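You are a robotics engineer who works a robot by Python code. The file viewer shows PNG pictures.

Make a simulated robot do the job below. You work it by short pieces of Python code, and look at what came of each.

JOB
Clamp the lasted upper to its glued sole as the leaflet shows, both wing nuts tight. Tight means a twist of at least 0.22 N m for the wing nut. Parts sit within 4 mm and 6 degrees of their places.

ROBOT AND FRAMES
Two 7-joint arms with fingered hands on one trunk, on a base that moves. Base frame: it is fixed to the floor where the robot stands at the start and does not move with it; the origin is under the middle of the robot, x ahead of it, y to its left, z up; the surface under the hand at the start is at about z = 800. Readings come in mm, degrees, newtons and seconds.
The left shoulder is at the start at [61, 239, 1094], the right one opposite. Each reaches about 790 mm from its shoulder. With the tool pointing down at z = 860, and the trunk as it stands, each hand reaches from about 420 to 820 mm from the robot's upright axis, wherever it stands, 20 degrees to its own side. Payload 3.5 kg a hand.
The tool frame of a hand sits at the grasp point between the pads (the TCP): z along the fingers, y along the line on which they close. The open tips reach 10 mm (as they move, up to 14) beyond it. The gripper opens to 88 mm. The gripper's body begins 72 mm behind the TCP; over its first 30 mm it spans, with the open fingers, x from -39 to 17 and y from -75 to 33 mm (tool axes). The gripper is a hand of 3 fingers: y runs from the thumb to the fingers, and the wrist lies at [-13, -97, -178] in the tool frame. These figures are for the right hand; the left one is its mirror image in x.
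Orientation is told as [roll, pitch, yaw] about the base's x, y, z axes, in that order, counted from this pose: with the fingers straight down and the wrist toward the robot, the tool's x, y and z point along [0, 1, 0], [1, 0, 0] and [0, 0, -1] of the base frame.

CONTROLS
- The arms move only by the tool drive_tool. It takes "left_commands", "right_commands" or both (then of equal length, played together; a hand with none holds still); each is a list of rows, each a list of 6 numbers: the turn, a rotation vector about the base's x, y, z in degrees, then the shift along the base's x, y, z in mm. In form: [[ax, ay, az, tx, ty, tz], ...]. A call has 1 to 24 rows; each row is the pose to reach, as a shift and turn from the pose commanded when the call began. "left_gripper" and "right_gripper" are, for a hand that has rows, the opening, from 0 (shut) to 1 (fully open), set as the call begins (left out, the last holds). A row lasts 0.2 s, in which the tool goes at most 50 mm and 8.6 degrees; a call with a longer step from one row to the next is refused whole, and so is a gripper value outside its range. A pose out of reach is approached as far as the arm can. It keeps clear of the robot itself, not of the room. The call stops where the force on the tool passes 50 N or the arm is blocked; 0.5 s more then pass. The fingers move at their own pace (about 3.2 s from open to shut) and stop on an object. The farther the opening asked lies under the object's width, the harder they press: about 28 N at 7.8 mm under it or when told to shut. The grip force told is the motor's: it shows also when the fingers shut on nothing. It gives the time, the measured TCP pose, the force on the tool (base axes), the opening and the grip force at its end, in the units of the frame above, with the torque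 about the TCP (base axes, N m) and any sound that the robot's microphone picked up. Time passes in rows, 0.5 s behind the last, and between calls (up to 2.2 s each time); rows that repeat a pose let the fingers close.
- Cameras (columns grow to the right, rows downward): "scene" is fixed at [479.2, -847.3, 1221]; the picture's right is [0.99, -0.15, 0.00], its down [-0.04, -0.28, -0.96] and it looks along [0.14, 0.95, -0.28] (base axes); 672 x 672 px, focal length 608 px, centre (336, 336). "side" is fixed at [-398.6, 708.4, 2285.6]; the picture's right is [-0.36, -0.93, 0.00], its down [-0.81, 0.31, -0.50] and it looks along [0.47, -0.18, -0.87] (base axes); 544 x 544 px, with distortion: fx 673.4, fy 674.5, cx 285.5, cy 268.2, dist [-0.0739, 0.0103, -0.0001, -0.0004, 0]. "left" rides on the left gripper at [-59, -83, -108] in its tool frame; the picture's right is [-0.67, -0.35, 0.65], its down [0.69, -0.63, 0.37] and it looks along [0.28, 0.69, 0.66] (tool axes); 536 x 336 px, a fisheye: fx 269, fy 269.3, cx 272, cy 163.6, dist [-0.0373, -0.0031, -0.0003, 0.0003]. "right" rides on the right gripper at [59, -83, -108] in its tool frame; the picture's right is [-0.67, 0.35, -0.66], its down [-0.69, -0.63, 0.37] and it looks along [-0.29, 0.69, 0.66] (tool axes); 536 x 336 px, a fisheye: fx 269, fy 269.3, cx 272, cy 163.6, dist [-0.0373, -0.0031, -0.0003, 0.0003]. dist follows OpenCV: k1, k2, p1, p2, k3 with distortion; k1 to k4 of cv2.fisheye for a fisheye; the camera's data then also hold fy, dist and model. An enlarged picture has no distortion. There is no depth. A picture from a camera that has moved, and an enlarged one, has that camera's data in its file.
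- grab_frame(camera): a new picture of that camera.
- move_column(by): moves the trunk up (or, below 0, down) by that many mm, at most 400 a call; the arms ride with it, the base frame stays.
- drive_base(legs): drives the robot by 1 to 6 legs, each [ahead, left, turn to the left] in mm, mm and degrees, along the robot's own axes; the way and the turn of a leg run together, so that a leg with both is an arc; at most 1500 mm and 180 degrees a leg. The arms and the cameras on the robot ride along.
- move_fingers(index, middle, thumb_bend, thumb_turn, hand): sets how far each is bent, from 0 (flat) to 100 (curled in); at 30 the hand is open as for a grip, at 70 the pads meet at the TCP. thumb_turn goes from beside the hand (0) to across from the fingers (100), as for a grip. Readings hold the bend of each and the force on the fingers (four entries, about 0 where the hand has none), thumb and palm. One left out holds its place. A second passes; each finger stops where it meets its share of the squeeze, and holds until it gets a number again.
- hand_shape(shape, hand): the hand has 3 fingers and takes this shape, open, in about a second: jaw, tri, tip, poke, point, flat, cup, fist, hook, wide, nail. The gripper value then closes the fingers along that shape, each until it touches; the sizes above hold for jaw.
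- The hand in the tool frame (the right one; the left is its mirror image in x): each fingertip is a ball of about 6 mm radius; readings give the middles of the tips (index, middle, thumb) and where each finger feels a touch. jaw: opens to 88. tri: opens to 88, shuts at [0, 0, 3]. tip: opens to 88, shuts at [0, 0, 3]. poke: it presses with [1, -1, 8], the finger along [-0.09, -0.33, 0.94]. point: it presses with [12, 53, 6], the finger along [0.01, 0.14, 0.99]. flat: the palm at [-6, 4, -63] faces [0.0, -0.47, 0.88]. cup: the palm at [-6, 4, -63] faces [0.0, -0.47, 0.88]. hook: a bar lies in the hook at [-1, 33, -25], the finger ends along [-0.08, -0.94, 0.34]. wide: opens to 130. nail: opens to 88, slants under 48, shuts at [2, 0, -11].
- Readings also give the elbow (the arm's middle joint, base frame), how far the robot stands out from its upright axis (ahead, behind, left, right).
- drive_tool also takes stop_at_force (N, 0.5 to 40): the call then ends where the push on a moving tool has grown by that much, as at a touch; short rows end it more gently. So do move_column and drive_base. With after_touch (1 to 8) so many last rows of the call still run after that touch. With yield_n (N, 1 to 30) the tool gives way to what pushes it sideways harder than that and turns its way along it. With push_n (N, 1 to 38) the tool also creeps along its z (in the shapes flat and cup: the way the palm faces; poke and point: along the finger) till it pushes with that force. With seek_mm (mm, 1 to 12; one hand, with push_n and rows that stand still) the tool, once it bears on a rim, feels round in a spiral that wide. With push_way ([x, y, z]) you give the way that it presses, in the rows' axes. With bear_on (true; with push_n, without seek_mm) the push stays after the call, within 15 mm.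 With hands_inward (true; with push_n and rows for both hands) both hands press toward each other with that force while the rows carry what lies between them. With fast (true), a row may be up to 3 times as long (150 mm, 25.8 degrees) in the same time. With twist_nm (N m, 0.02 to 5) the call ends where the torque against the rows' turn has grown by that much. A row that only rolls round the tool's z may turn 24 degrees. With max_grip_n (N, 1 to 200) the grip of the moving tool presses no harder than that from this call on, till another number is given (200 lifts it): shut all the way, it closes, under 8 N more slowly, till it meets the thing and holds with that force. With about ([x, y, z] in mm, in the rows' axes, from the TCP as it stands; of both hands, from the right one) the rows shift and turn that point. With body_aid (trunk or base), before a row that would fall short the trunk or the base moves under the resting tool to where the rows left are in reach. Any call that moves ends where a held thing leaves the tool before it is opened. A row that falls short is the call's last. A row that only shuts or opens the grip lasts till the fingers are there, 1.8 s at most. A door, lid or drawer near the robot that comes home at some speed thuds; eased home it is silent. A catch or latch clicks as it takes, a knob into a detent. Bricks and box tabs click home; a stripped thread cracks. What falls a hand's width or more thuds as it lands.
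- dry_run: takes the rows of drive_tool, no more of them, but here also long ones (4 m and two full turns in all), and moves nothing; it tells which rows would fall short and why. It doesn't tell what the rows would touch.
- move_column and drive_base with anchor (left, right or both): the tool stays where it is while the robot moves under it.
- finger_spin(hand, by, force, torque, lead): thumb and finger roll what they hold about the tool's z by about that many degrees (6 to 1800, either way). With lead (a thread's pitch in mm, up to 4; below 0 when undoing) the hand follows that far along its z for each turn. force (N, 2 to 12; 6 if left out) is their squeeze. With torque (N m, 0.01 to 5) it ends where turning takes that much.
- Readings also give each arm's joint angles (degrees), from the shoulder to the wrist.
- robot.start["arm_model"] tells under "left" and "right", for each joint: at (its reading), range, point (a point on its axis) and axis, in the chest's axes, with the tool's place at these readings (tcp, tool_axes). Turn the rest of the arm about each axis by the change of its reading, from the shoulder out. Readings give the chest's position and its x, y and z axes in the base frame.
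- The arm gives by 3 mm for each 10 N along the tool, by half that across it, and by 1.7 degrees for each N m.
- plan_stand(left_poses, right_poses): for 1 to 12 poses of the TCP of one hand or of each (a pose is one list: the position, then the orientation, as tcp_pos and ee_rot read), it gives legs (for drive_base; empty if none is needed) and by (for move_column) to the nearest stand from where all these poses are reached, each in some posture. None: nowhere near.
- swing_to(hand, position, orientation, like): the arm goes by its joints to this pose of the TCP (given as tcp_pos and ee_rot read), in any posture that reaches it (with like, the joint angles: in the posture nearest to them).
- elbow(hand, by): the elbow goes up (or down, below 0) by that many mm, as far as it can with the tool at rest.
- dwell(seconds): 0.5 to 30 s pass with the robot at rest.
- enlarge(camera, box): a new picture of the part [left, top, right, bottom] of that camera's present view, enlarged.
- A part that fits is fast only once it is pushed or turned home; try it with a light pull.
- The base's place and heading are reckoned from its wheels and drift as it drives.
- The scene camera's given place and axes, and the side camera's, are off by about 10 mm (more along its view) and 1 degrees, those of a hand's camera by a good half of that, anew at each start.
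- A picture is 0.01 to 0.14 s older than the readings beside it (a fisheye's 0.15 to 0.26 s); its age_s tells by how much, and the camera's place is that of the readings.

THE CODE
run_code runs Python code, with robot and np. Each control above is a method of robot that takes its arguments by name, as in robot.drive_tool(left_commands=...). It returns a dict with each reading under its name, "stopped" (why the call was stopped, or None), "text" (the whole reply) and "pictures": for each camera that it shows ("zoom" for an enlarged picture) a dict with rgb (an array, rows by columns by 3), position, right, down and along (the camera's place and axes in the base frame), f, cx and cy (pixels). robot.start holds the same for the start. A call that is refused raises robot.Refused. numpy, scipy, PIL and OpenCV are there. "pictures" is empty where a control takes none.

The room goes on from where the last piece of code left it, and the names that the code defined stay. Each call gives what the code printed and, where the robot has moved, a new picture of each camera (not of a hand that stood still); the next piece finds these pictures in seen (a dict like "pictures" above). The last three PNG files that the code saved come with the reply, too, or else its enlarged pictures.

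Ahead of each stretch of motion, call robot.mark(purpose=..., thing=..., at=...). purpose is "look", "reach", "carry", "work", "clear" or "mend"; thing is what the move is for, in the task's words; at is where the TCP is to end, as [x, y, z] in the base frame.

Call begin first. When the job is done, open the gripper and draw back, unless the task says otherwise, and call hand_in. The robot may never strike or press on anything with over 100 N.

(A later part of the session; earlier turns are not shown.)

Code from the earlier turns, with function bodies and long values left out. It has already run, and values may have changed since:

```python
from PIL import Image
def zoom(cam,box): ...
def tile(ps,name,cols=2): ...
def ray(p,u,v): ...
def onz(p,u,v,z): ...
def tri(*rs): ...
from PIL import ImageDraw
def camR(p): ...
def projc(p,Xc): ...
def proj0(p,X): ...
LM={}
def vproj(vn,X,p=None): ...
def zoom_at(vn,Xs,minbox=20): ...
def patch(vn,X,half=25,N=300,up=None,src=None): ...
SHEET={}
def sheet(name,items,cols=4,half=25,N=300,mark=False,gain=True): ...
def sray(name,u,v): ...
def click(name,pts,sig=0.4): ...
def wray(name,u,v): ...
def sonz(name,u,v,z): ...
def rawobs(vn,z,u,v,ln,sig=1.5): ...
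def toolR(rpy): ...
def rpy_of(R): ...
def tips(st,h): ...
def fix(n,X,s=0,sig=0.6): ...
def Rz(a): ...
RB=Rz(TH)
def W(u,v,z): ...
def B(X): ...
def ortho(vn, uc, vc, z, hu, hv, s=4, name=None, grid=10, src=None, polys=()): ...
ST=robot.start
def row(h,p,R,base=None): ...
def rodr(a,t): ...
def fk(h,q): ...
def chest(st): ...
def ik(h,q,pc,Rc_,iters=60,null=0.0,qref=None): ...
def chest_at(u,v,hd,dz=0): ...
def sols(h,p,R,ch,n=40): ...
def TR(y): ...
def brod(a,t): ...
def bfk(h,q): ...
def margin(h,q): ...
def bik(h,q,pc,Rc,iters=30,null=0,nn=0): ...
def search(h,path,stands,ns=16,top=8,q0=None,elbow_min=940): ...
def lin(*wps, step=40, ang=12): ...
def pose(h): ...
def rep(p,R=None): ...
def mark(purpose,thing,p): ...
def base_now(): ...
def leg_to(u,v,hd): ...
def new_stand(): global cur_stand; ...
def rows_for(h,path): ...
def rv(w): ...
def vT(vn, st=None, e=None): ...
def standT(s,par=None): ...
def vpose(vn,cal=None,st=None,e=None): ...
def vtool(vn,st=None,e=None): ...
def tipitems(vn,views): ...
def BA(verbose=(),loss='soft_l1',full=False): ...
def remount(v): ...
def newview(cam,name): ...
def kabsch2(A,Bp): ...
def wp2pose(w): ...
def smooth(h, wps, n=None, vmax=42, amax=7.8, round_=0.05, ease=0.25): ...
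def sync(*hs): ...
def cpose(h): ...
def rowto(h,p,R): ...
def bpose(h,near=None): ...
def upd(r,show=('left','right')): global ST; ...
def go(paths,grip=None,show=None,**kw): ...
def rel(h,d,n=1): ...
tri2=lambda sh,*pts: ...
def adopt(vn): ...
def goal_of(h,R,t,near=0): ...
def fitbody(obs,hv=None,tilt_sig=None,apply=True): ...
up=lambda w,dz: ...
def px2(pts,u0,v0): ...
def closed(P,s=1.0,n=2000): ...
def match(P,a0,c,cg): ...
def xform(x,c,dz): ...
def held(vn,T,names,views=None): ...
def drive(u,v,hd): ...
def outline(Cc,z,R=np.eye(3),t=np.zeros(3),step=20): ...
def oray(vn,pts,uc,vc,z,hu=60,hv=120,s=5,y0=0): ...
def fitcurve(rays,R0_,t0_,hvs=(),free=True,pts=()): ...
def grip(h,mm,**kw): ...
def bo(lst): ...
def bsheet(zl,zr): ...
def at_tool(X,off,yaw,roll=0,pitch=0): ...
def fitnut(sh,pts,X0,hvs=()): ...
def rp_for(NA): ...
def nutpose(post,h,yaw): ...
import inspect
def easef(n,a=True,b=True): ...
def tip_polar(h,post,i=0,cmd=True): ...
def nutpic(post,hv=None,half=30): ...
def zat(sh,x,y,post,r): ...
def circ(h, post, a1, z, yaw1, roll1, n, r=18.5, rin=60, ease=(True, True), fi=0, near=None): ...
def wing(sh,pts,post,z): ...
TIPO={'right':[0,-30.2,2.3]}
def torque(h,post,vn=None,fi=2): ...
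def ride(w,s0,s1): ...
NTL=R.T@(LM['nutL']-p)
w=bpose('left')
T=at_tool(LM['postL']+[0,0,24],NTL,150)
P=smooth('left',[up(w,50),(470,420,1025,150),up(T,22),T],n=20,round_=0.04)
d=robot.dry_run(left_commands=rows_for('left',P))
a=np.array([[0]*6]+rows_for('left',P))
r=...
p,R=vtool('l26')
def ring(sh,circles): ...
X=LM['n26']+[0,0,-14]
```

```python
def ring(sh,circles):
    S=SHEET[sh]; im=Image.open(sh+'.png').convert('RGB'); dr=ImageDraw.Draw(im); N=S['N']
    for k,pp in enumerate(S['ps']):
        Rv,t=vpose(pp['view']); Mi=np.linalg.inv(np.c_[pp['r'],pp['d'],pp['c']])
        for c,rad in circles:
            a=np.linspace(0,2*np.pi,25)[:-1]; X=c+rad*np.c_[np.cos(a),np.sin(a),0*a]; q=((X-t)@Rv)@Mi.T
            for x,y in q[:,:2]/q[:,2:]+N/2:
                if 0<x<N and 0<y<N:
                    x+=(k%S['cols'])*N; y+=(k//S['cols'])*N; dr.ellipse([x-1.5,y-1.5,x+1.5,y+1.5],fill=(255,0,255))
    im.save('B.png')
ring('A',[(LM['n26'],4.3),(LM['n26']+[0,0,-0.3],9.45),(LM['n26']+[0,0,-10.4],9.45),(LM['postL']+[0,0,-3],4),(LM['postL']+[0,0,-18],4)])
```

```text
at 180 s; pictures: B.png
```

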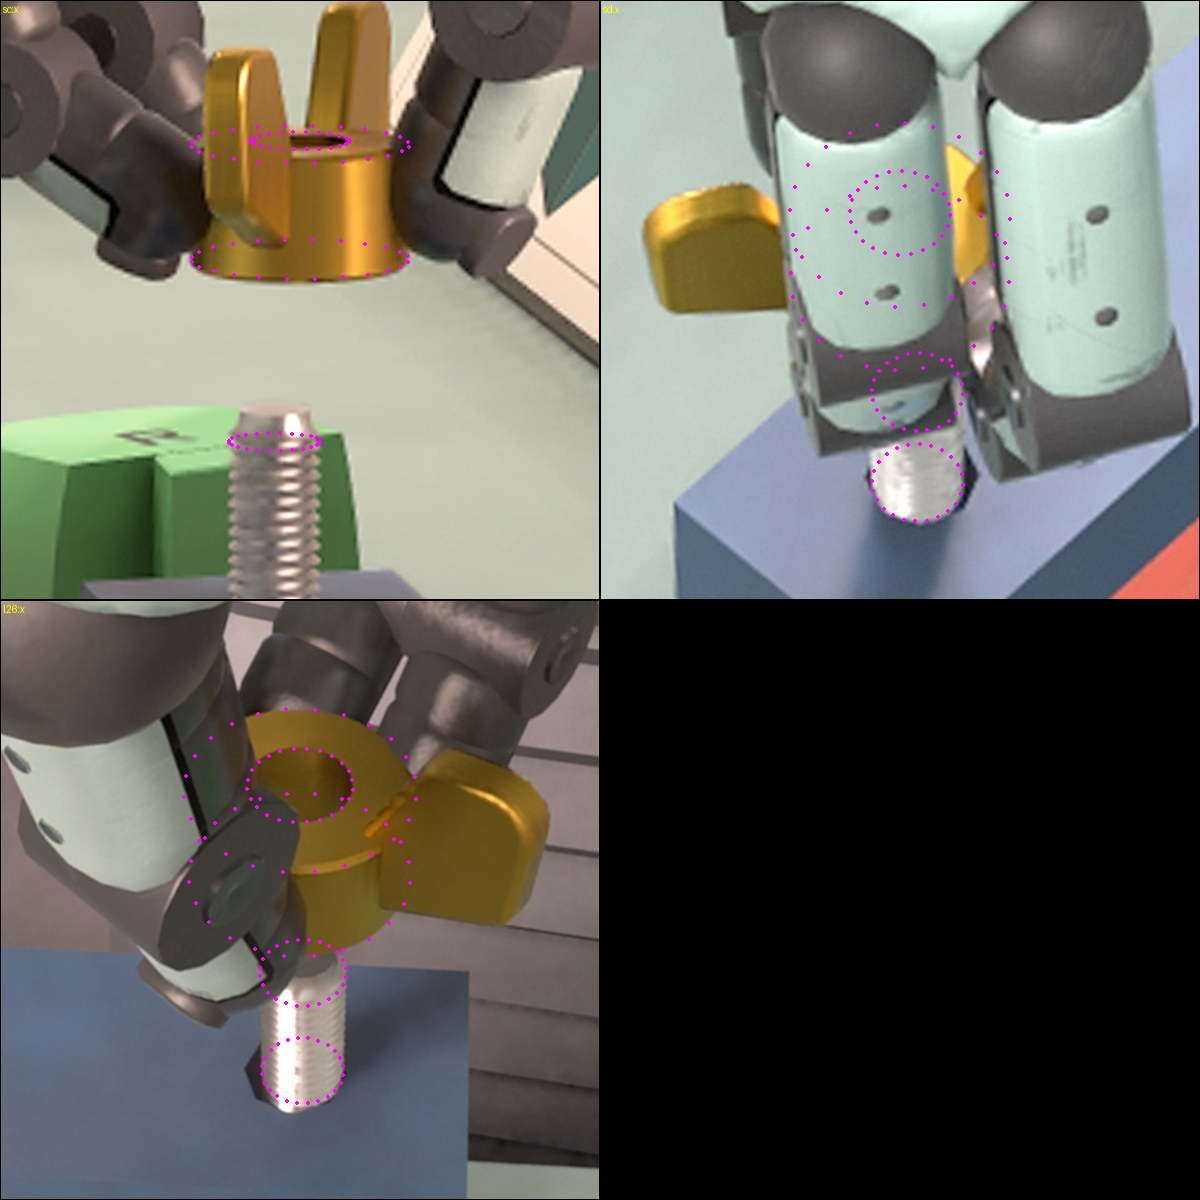

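```python
adopt('l26'); p,R=vtool('l26'); NTL=R.T@(LM['n26']-p)
def nposeL(h,yaw): return at_tool(LM['postL']+[0,0,h],NTL,yaw,0,0)
P=[wp2pose(nposeL(h,149.8)) for h in (21,17.5,14.5,12,10,8,6,4,2,0,-1.5)]
mark('carry','left wing nut',P[-1][0])
r=go({'left':P},stop_at_force=3.5)
newview('left','l27'); X=LM['postL']+[0,0,-3]
sheet('A',[('sc','x',X),('sd','x',X),('l27','x',X)],half=30,N=600,cols=2)
print(ST['left_touch'])
```

```text
left true [ 421.05  207.05 1006.51] [ -0.08   0.28 149.78] minus cmd [ 0.99  1.06 -2.67]
t 182.9 stopped None {'left_touch': [[-2.7, 7.4, 4.6], [7.5, 6.5, 3.2], [1.8, -9.4, 2.5]]}
left B [419.58 208.4  982.7 ] rpy [ -0.2   -0.1  149.66] cmd [418.8  207.17 981.56 149.8    0.     0.  ] F [ 0.18 -1.01 -0.4 ] M [-0.    0.02 -0.01] open 11.0 grip 4.9 
   q [118.  22. -88.  66. -99. 142.  -8.] el [ 389.  413. 1187.] tips [[-4.5, 11.6, 3.0], [8.9, 10.4, 3.3], [-0.7, -13.6, 3.2]] ff [2.8, 3.2, 0.0, 0.1, 5.7, 0.1]
[[-2.7, 7.4, 4.6], [7.5, 6.5, 3.2], [1.8, -9.4, 2.5]]
at 183 s; pictures: scene, left, side, A.png
```

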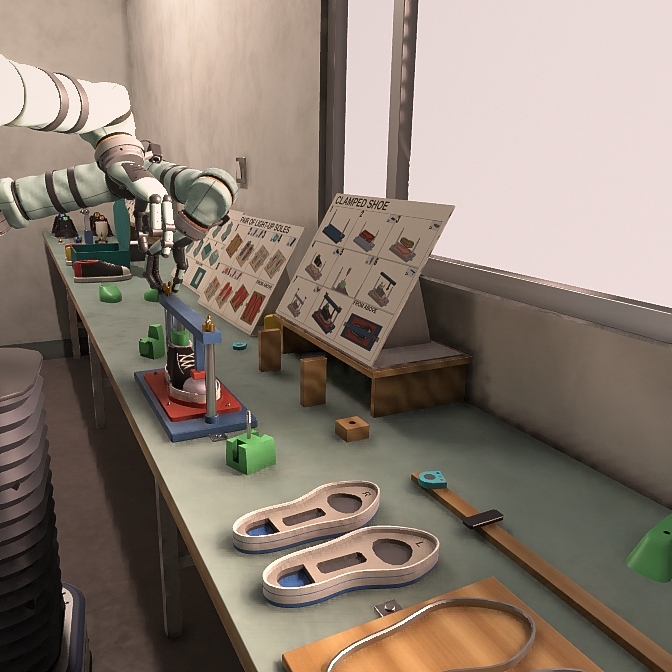

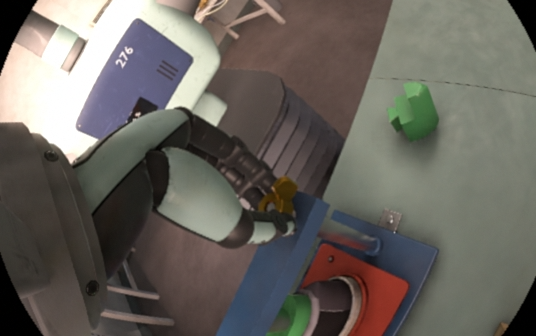

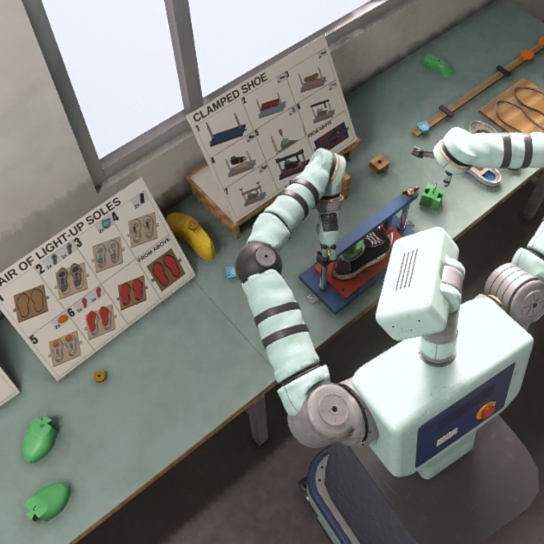

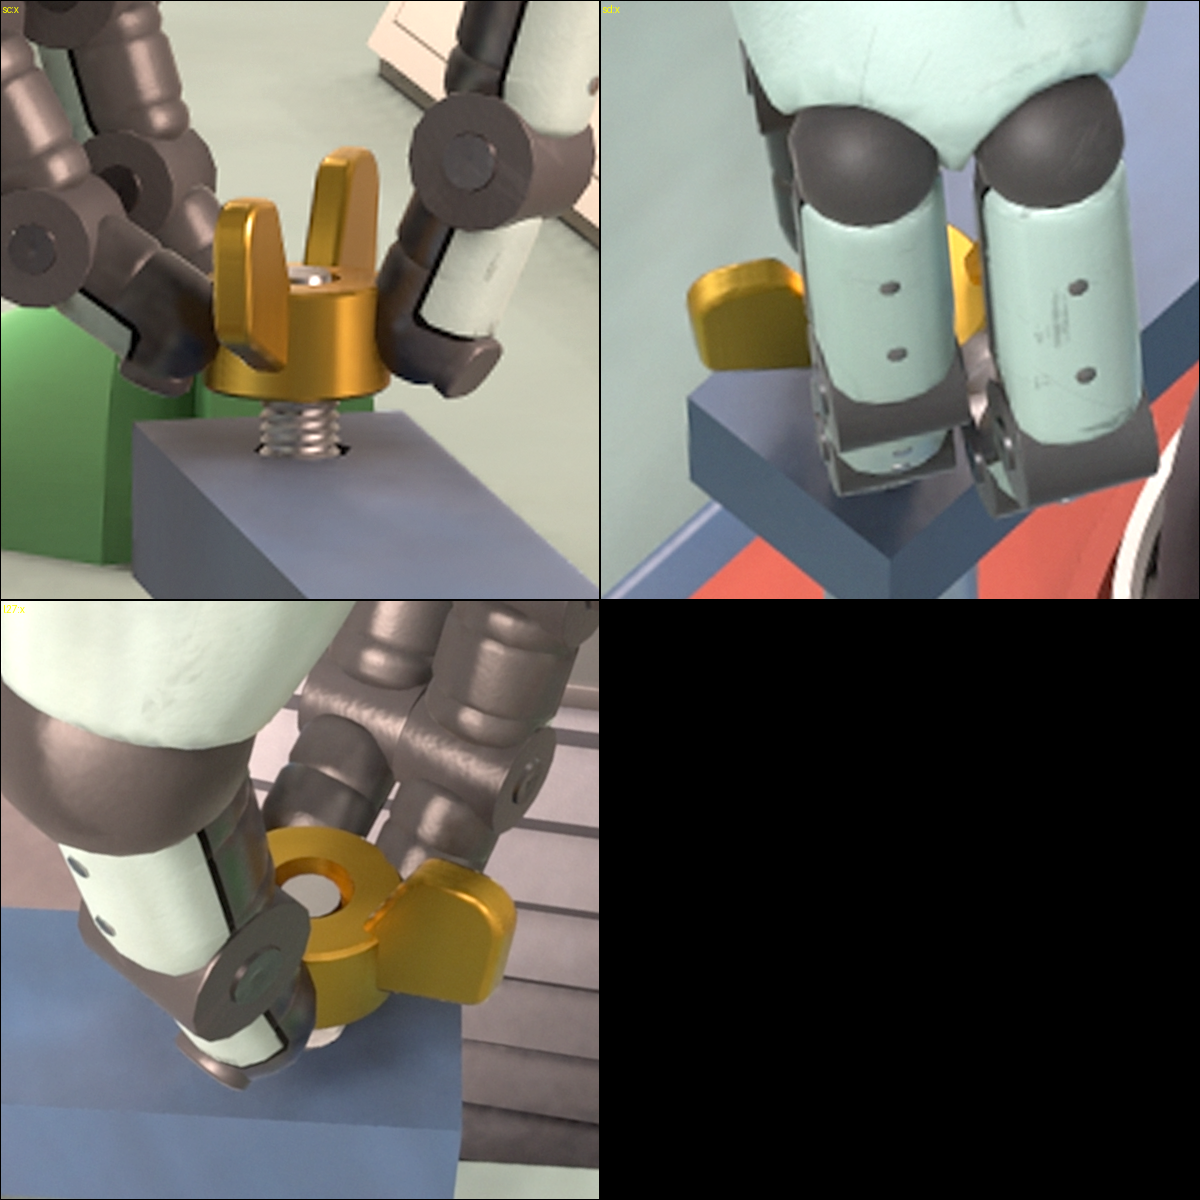

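```python
print(zat('A',298,402,'postL',9.45))
w=bpose('left'); p,R=cpose('left'); Xn=p+R@NTL
P=[wp2pose(at_tool(Xn+[0,0,-1.0*min(1,4*f)],NTL,w[3]-160*f,0,0)) for f in easef(21)]
d=robot.dry_run(left_commands=rows_for('left',P)); print(d['text'][:200])
o=search('left',[cpose('left')]+P,[tuple(base_now())],q0=np.array(ST['left_joint angles']),ns=4)
if d['text'].startswith('every row'):
    mark('work','left wing nut',P[-1][0])
    r=go({'left':P},push_n=2.5,push_way=[0,0,-1]); PEND=P[-1]
    newview('left','l28'); nutpic('postL','l28',35)
    print(ST['left_touch'])
```

```text
973.7336833185843
every row is in reach
left fingertips at the last pose, as now bent (base frame): [[342.0, 329.0, 979.0], [339.0, 341.0, 979.0], [317.0, 328.0, 979.0]]
(np.float64(-16.895175630258777), np.float64(284.6142780810618), np.float64(-7.7394099024348915)) 25 [ 124.   21. -101.   65.  -84.  133.   -9.] [ 377.  404. 1212.] -> [ 133.   40. -100.  119. -128.   83.  -94.] [ 359.  491. 1282.]
t 187.6 stopped None {'left_touch': [[-4.4, 9.3, 3.0], [7.2, 7.0, 3.3], [0.6, -7.9, 2.4]]}
left B [418.75 205.82 979.5 ] rpy [ -0.1    0.2  -10.14] cmd [418.75 205.82 979.5  -10.14  -0.1    0.2 ] F [0.16 0.47 1.6 ] M [-0.03  0.01  0.07] open 11.1 grip 8.5 
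   q [ 133.   40.  -98.  120. -128.   85.  -94.] el [ 358.  494. 1279.] tips [[-5.8, 11.6, 3.3], [8.8, 9.9, 3.7], [-0.1, -12.3, 2.1]] ff [6.2, 3.7, 0.0, 0.0, 8.4, 0.0]
[[-4.4, 9.3, 3.0], [7.2, 7.0, 3.3], [0.6, -7.9, 2.4]]
at 188 s; pictures: scene, left, side, A.png
```

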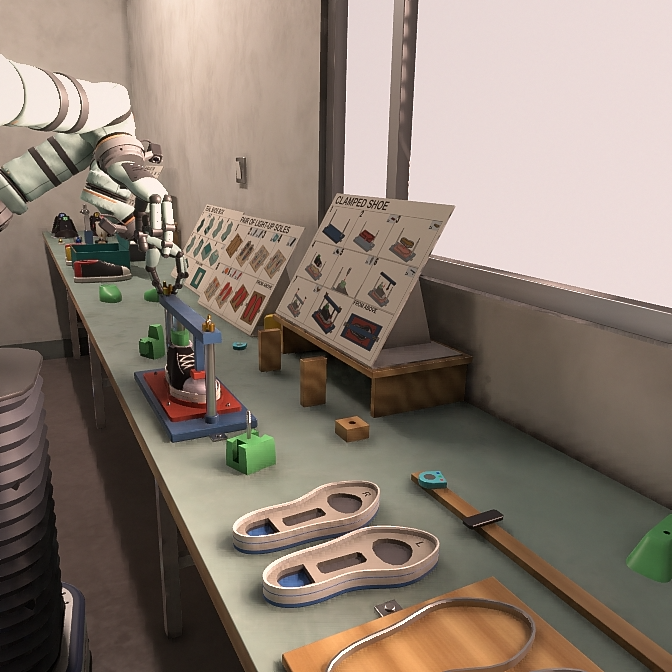

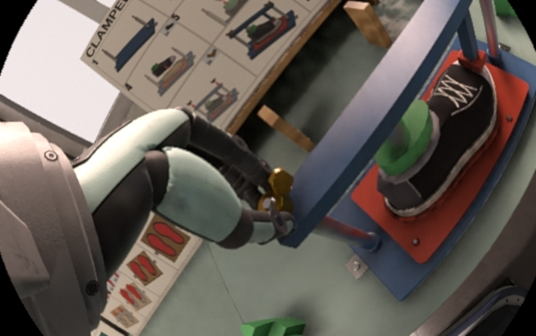

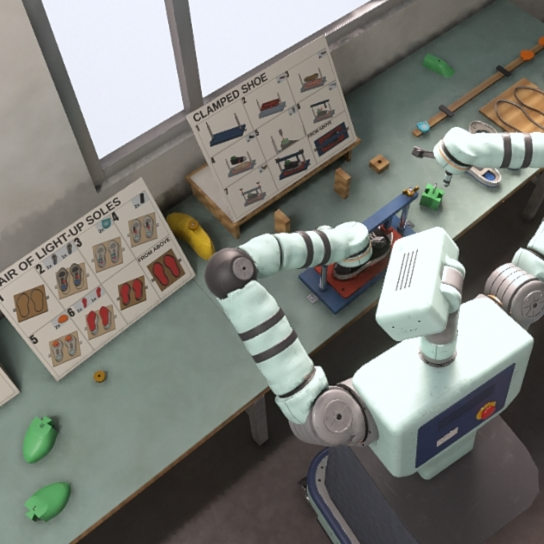

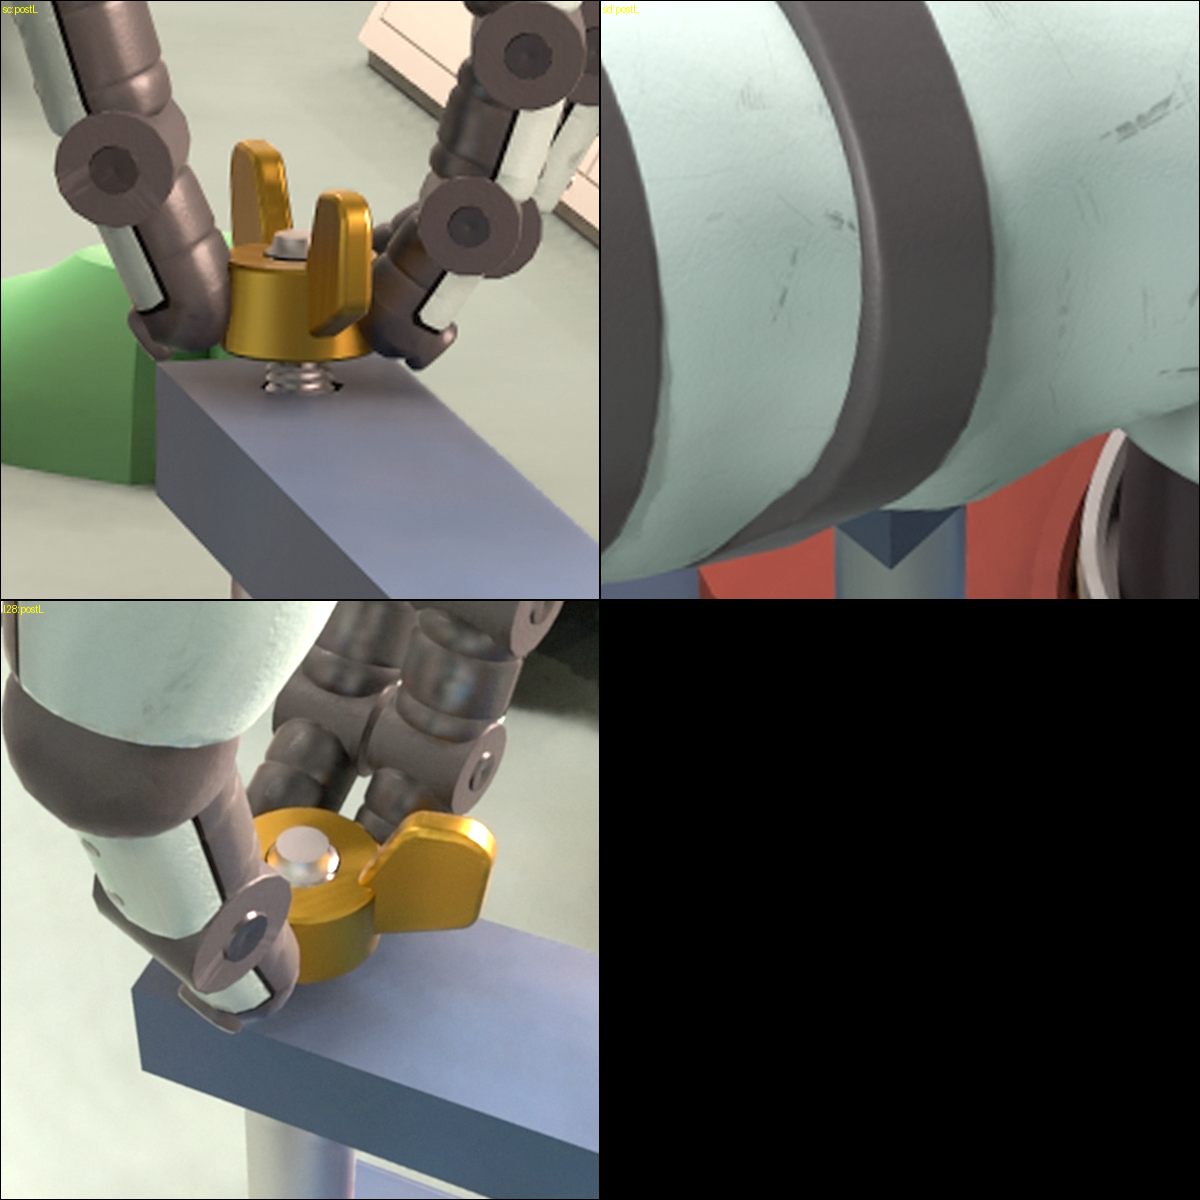

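```python
print(zat('A',298,361,'postL',9.45),zat('A',300,395,'postL',4.7))
r=grip('left',50,max_grip_n=200)
newview('left','l29'); nutpic('postL','l29',45)
```

```text
971.8932897075214 966.8713522880338
t 189.2 stopped None {'left_mean force': [0.2, 0.11, 0.57], 'right_mean force': [0.14, 0.05, -0.01]}
left B [418.75 205.82 979.1 ] rpy [ -0.1    0.2  -10.14] cmd [418.75 205.82 979.5  -10.14  -0.1    0.2 ] F [ 0.73 -0.04 -0.6 ] M [0.03 0.03 0.01] open 50.3 grip 0.1 
   q [ 133.   40.  -98.  120. -128.   85.  -94.] el [ 358.  494. 1279.] tips [[-4.8, 31.0, 3.3], [10.3, 30.6, 2.6], [0.3, -31.8, 3.0]] ff [0.1, 0.0, 0.0, 0.1, 0.0, 0.0]
at 189 s; pictures: scene, left, side, A.png
```

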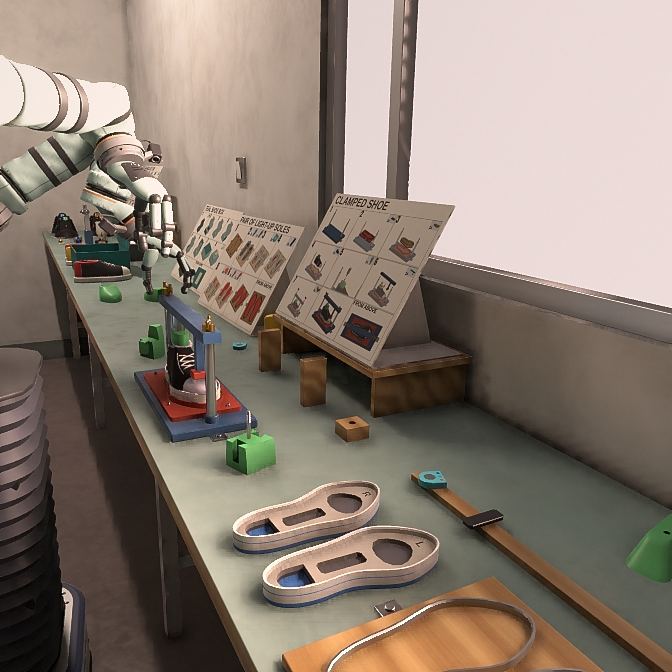

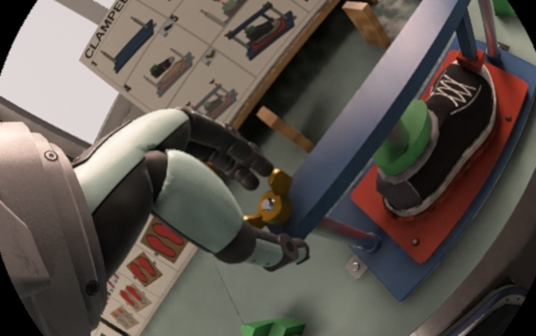

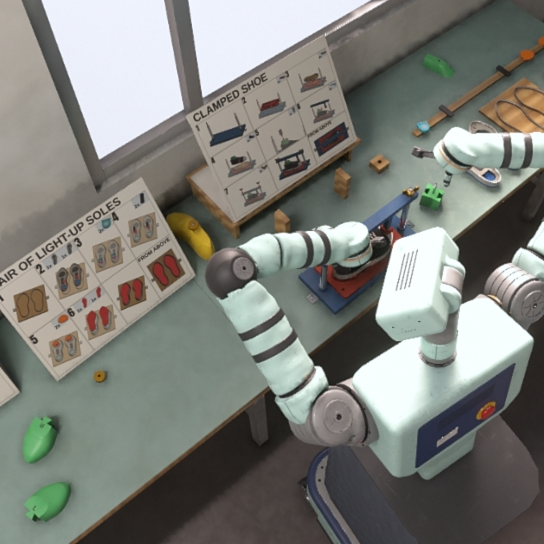

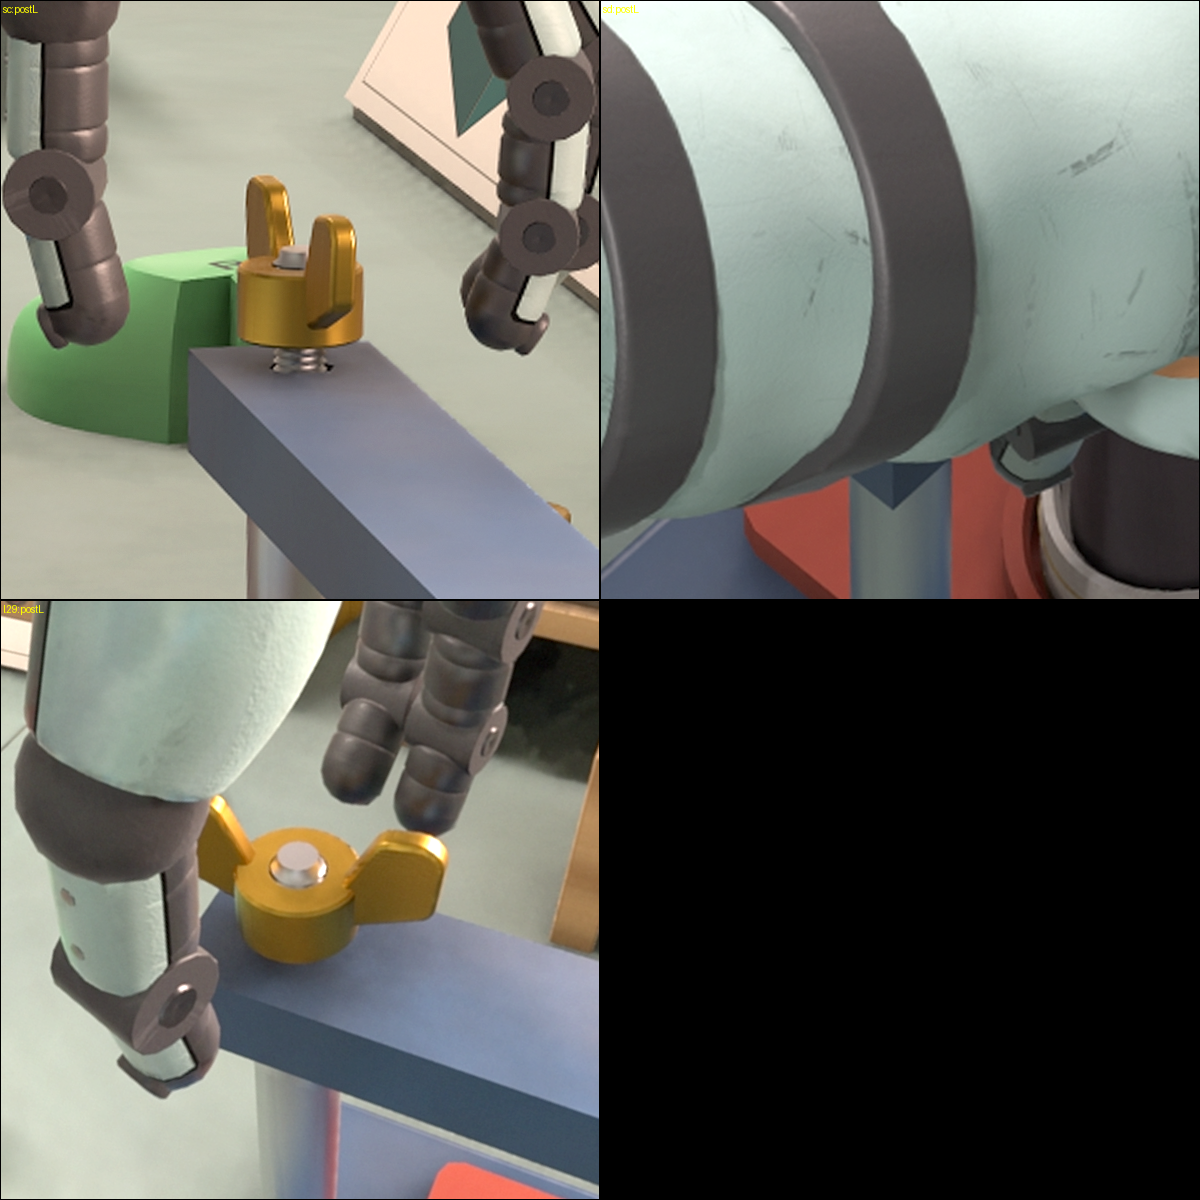

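```python
print(zat('A',299,347.5,'postL',9.45))
tipitems('l29',['sc'])
click('A',[(298,857,'postL')],0.2); click('A',[(92,308,'l29t'),(501,314,'l29i')],0.7)
BA(['postL','l29t','l29i'])
p,R=vtool('l29'); print(B(p),rpy_of(RB.T@R),bpose('left'),'axis in tool',R.T@(LM['postL']-p))
print(B(tri2('A',(333,218),(410,838))[0])-B(LM['postL']))
adopt('l29')
TIPO['left']=[0.1,-31.6,2.8]
def spiral(h,post,angs,rs,zs,yaws):
    c=B(LM[post])
    return [wp2pose(at_tool(W(c[0]+r*np.cos(np.radians(a)),c[1]+r*np.sin(np.radians(a)),z),TIPO[h],y,0,0)) for a,r,z,y in zip(angs,rs,zs,yaws)]
r0,a0,z0=tip_polar('left','postL',2); print(r0,a0,z0)
an=a0-715*easef(24)
rs=np.interp(-an,[-170,-75,-35,15],[32.5,33.5,24,18.6]); zs=np.interp(-an,[-170,-90,63,545],[z0,987,986.9,985.2])
P=spiral('left','postL',an,rs,zs,np.linspace(-10,0,24))
print(np.c_[an,rs,zs][:10].round(1))
print(robot.dry_run(left_commands=rows_for('left',P))['text'][:100])
```

```text
971.8848329978974
cost 73.2 obs 187 bad [('sc', 'L1m', 1.4), ('sd', 'L1i', 1.4), ('sc', 'l2t', 1.9), ('sd', 'bRn', 0.9)]
stand 3 [-2.33  6.91] -0.82
l26 err [-0.01  0.02  0.02] [-0.86 -1.98 -0.26]
l29 err [ 0. -0. -0.] [-0.6  -0.46  0.1 ]
postL [418.1  205.92 985.21] sc:0.2 sd:0.1 l0:0.1 l12:0.1 l29:0.0
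l29t [386.65 211.11 976.31] sc:0.7
l29i [447.57 195.02 975.8 ] sc:1.1
[417.91 205.21 979.2 ] [ -0.1    0.2  -10.15] [418.52 205.66 979.5  -10.15  -0.1    0.2 ] axis in tool [ 0.72  0.04 -6.01]
[  1.83 -15.84   7.61]
left true [417.91 205.21 979.2 ] [ -0.1    0.2  -10.15] minus cmd [-0.6  -0.45 -0.3 ]
31.86948281130653 170.62833040130002 976.3088848352779
[[ 157.8   32.6  977.9]
 [ 133.8   32.9  981.2]
 [ 101.7   33.2  985.4]
 [  69.6   32.2  987. ]
 [  37.6   24.6  987. ]
 [   5.5   20.8  986.9]
 [ -26.6   18.6  986.9]
 [ -58.6   18.6  986.9]
 [ -90.7   18.6  986.8]
 [-122.7   18.6  986.7]]
every row is in reach
left fingertips at the last pose, as now bent (base frame): [[371.0, 343.0, 98
at 189 s; pictures: scene, side
```

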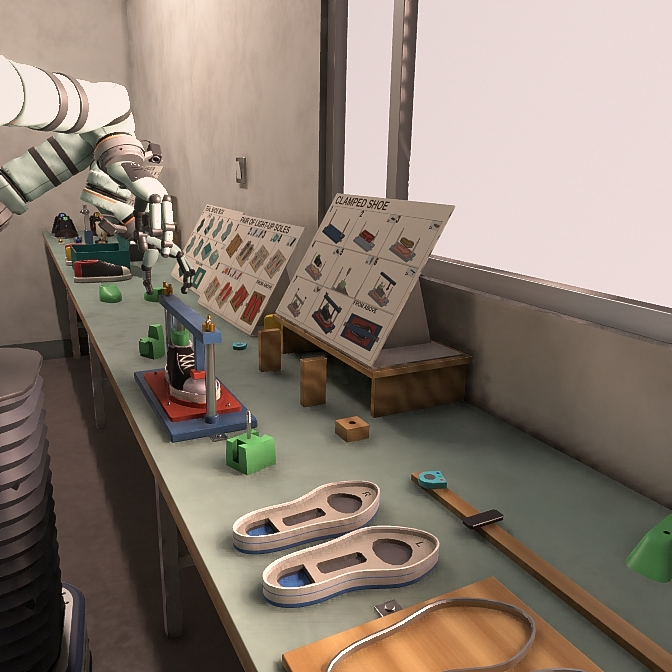

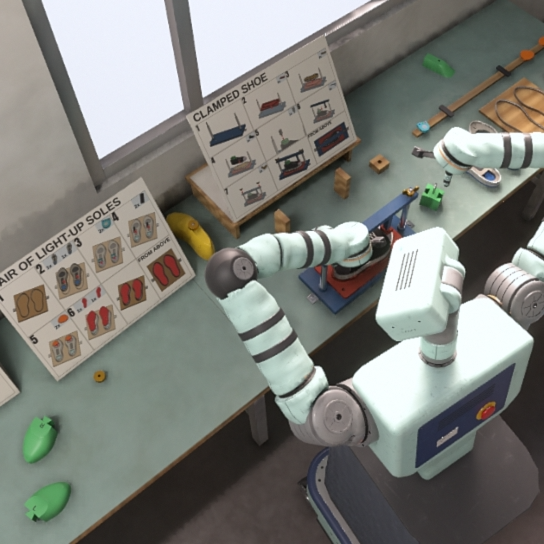

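```python
rs=np.interp(-an,[-170,-110,-68,-35,15],[32.5,36,35,25,18.6])
P=spiral('left','postL',an,rs,zs,np.linspace(-10,0,24))
mark('work','left wing nut',P[-1][0])
r=go({'left':P})
newview('left','l30'); nutpic('postL','l30',35)
print(tip_polar('left','postL',2),r.get('left_touch'))
```

```text
t 194.5 stopped None {'left_touch': [None, None, [3.8, -33.4, 3.7]]}
left B [429.07 207.79 988.3 ] rpy [-0.1  -0.3   0.05] cmd [431.15 207.24 988.     0.     0.     0.  ] F [-0.81 -1.41  0.2 ] M [0.01 0.04 0.05] open 53.3 grip 0.1 
   q [ 135.   38.  -99.  116. -126.   90.  -91.] el [ 353.  479. 1284.] tips [[-4.8, 31.0, 3.3], [10.3, 30.6, 2.6], [-0.7, -34.7, 3.3]] ff [0.1, 0.1, 0.0, 0.0, 1.5, 0.1]
(np.float64(21.65469920482277), np.float64(178.36514187273232), np.float64(984.7022161030752)) [None, None, [3.8, -33.4, 3.7]]
at 195 s; pictures: scene, left, side, A.png
```

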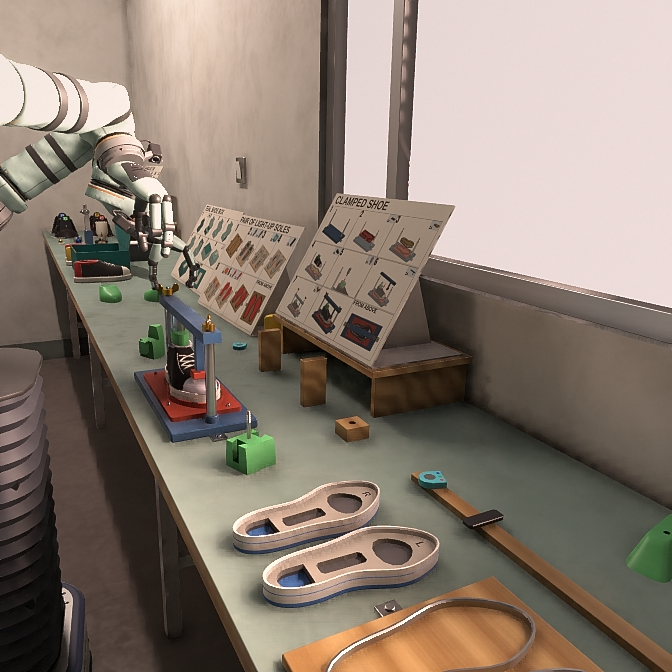

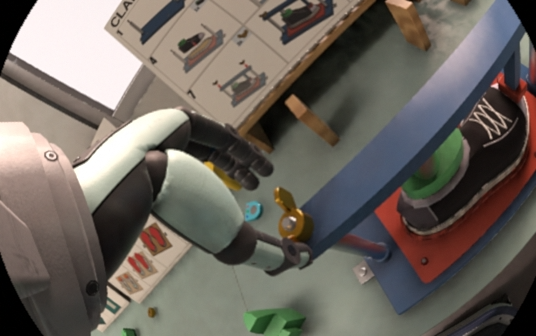

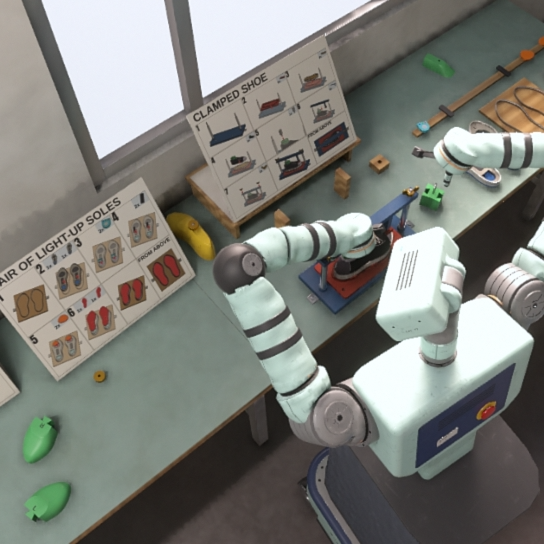

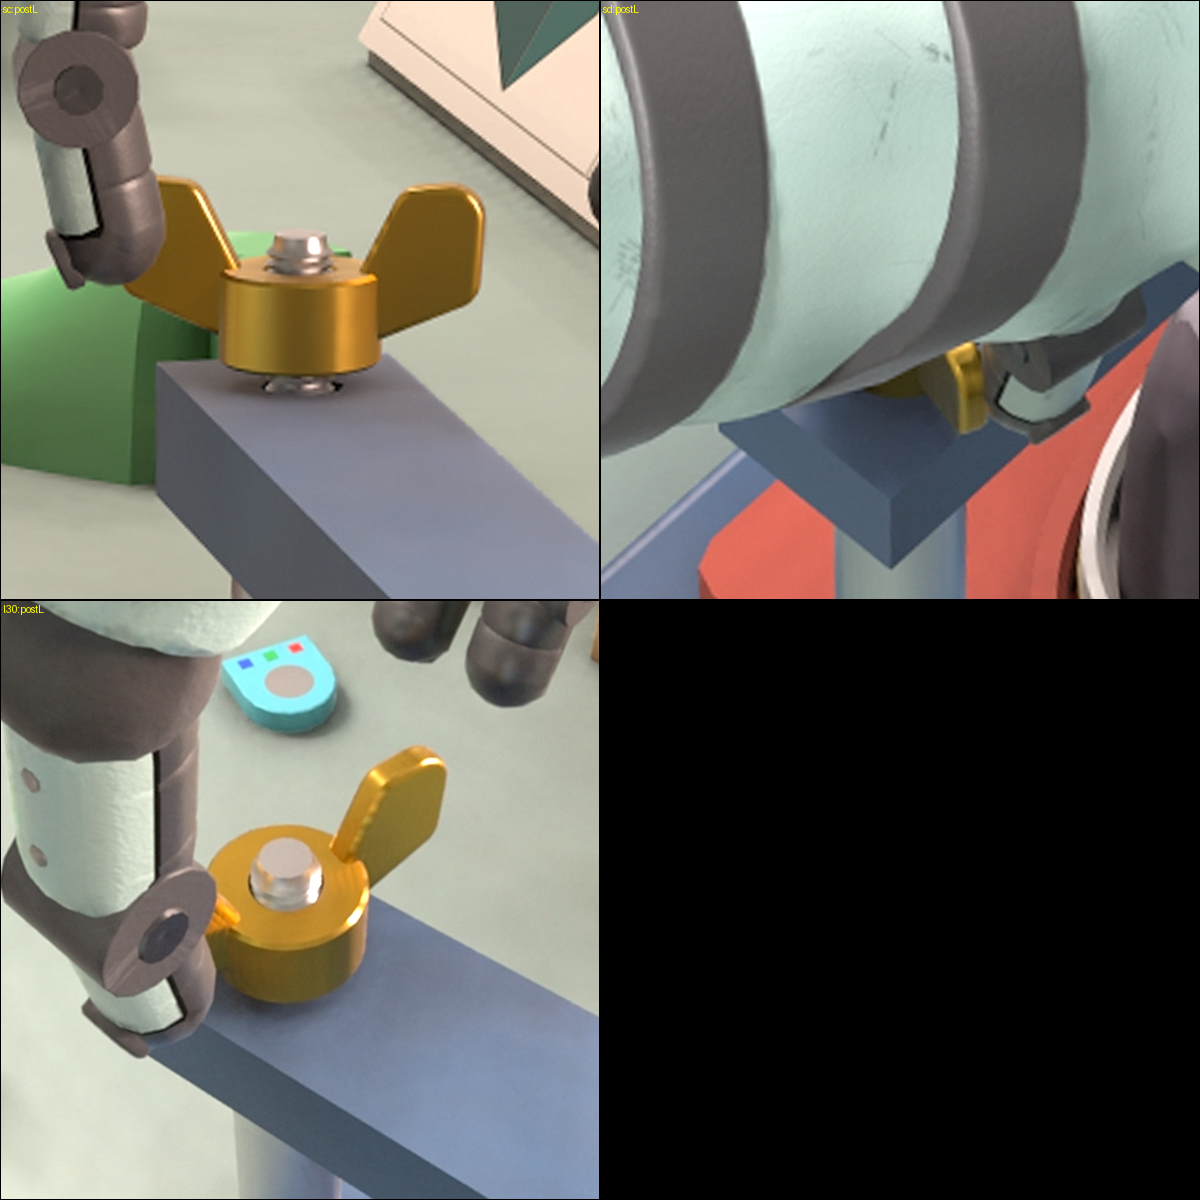

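```python
print(zat('A',299,376,'postL',9.45))
TIPO['left']=[0.0,-32.4,2.9]
P=circ('left','postL',-700,(984.7,982.3),0,0,24,r=17.4,rin=40)
mark('work','left wing nut',P[-1][0])
r=go({'left':P})
newview('left','l31'); nutpic('postL','l31',35)
print(tip_polar('left','postL',2),r.get('left_touch'))
```

```text
970.1188135374464
t 200.1 stopped None {'left_touch': [None, None, [3.2, -35.4, 1.1]]}
left B [433.2  200.97 986.2 ] rpy [-0.1  -0.3   0.05] cmd [433.78 201.09 985.2    0.     0.     0.  ] F [ 0.83 -1.88  0.4 ] M [-0.01  0.    0.07] open 52.3 grip 0.1 
   q [ 135.   36. -100.  114. -125.   89.  -91.] el [ 354.  475. 1284.] tips [[-4.8, 31.0, 3.3], [10.3, 30.6, 2.6], [-2.0, -33.7, 2.4]] ff [0.0, 0.1, 0.1, 0.1, 1.8, 0.0]
(np.float64(19.2670633141349), np.float64(-159.24985956086095), np.float64(982.8)) [None, None, [3.2, -35.4, 1.1]]
at 201 s; pictures: scene, left, side, A.png
```

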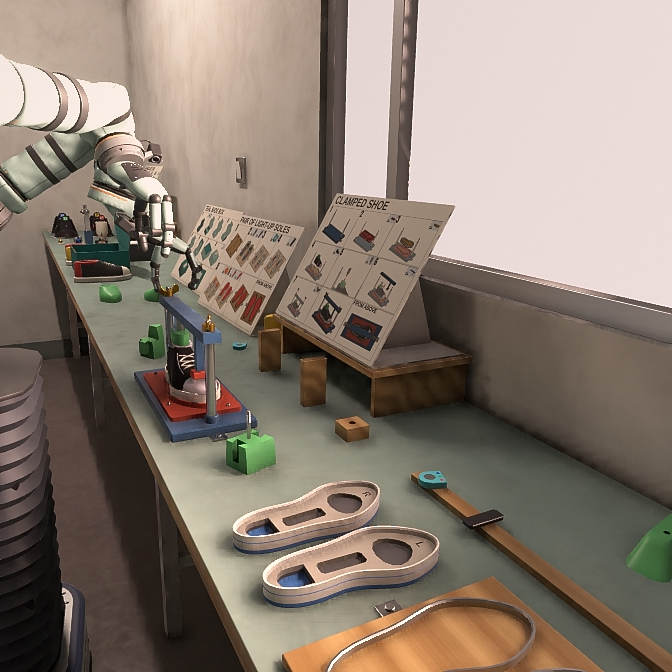

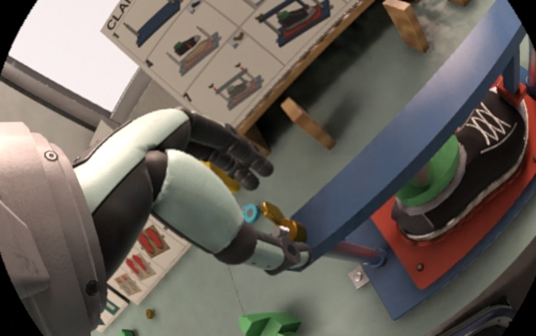

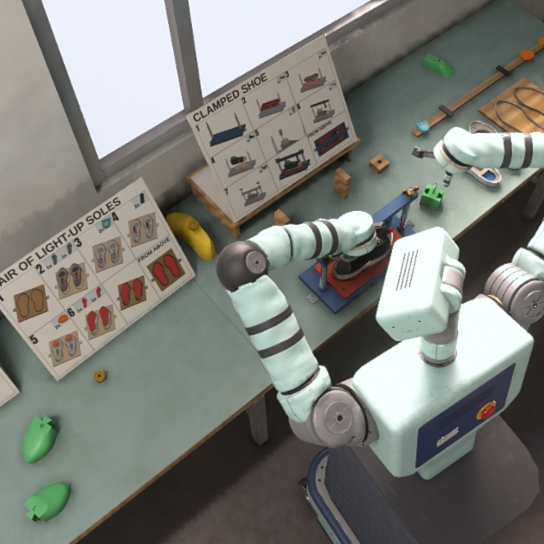

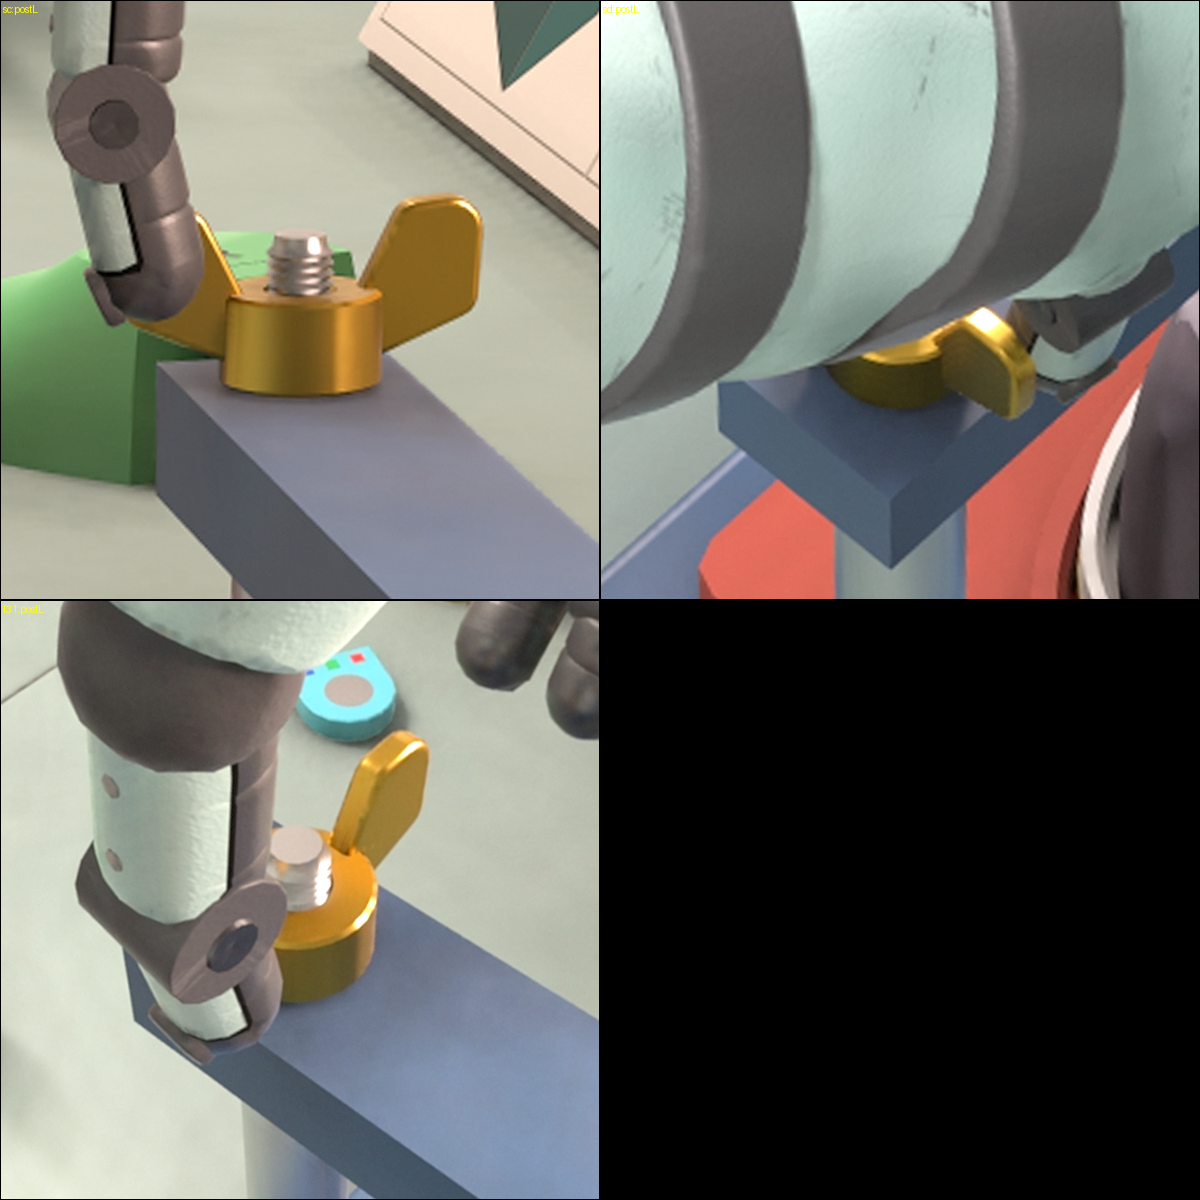

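```python
print(zat('A',300,396.5,'postL',9.45))
P=circ('left','postL',-220,(981.2,980.8),0,0,18,r=18.4,rin=70)
mark('work','left wing nut',P[-1][0])
r=go({'left':P},stop_at_force=7)
newview('left','l32'); nutpic('postL','l32',35)
print(tip_polar('left','postL',2),r.get('left_touch')); torque('left','postL')
```

```text
967.6909602808296
t 204.4 stopped stopped in row 16 (left hand): the force on the tool changed by as much as was asked; the commanded pose now lies on the row's line, as far along as the tool got {'left_touch': [None, None, [-2.8, -32.1, -0.6]], 'stopped in row 16 (left hand)': "the force on the tool changed by as much as was asked; the commanded pose now lies on the row's line, as far along as the tool got"}
left B [468.13 214.57 984.1 ] rpy [-0.   -0.2  -0.35] cmd [468.13 214.57 984.1   -0.35  -0.    -0.2 ] F [-3.11  6.58 -0.4 ] M [-0.02  0.04 -0.2 ] open 50.9 grip 0.1 
   q [ 133.   39. -102.  111. -126.   86.  -95.] el [ 358.  492. 1274.] tips [[-4.8, 31.0, 3.3], [10.3, 30.6, 2.6], [1.8, -32.5, 2.7]] ff [0.0, 0.0, 0.0, 0.0, 6.8, 0.1]
(np.float64(20.532462962037208), np.float64(31.236876999696005), np.float64(981.2865702783292)) [None, None, [-2.8, -32.1, -0.6]]
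torque: wrist 0.156 lever x force 0.137 contact r 18.9 angle 19 z 984.6 ball r 20.5 angle 31
at 204 s; pictures: scene, left, side, A.png
```

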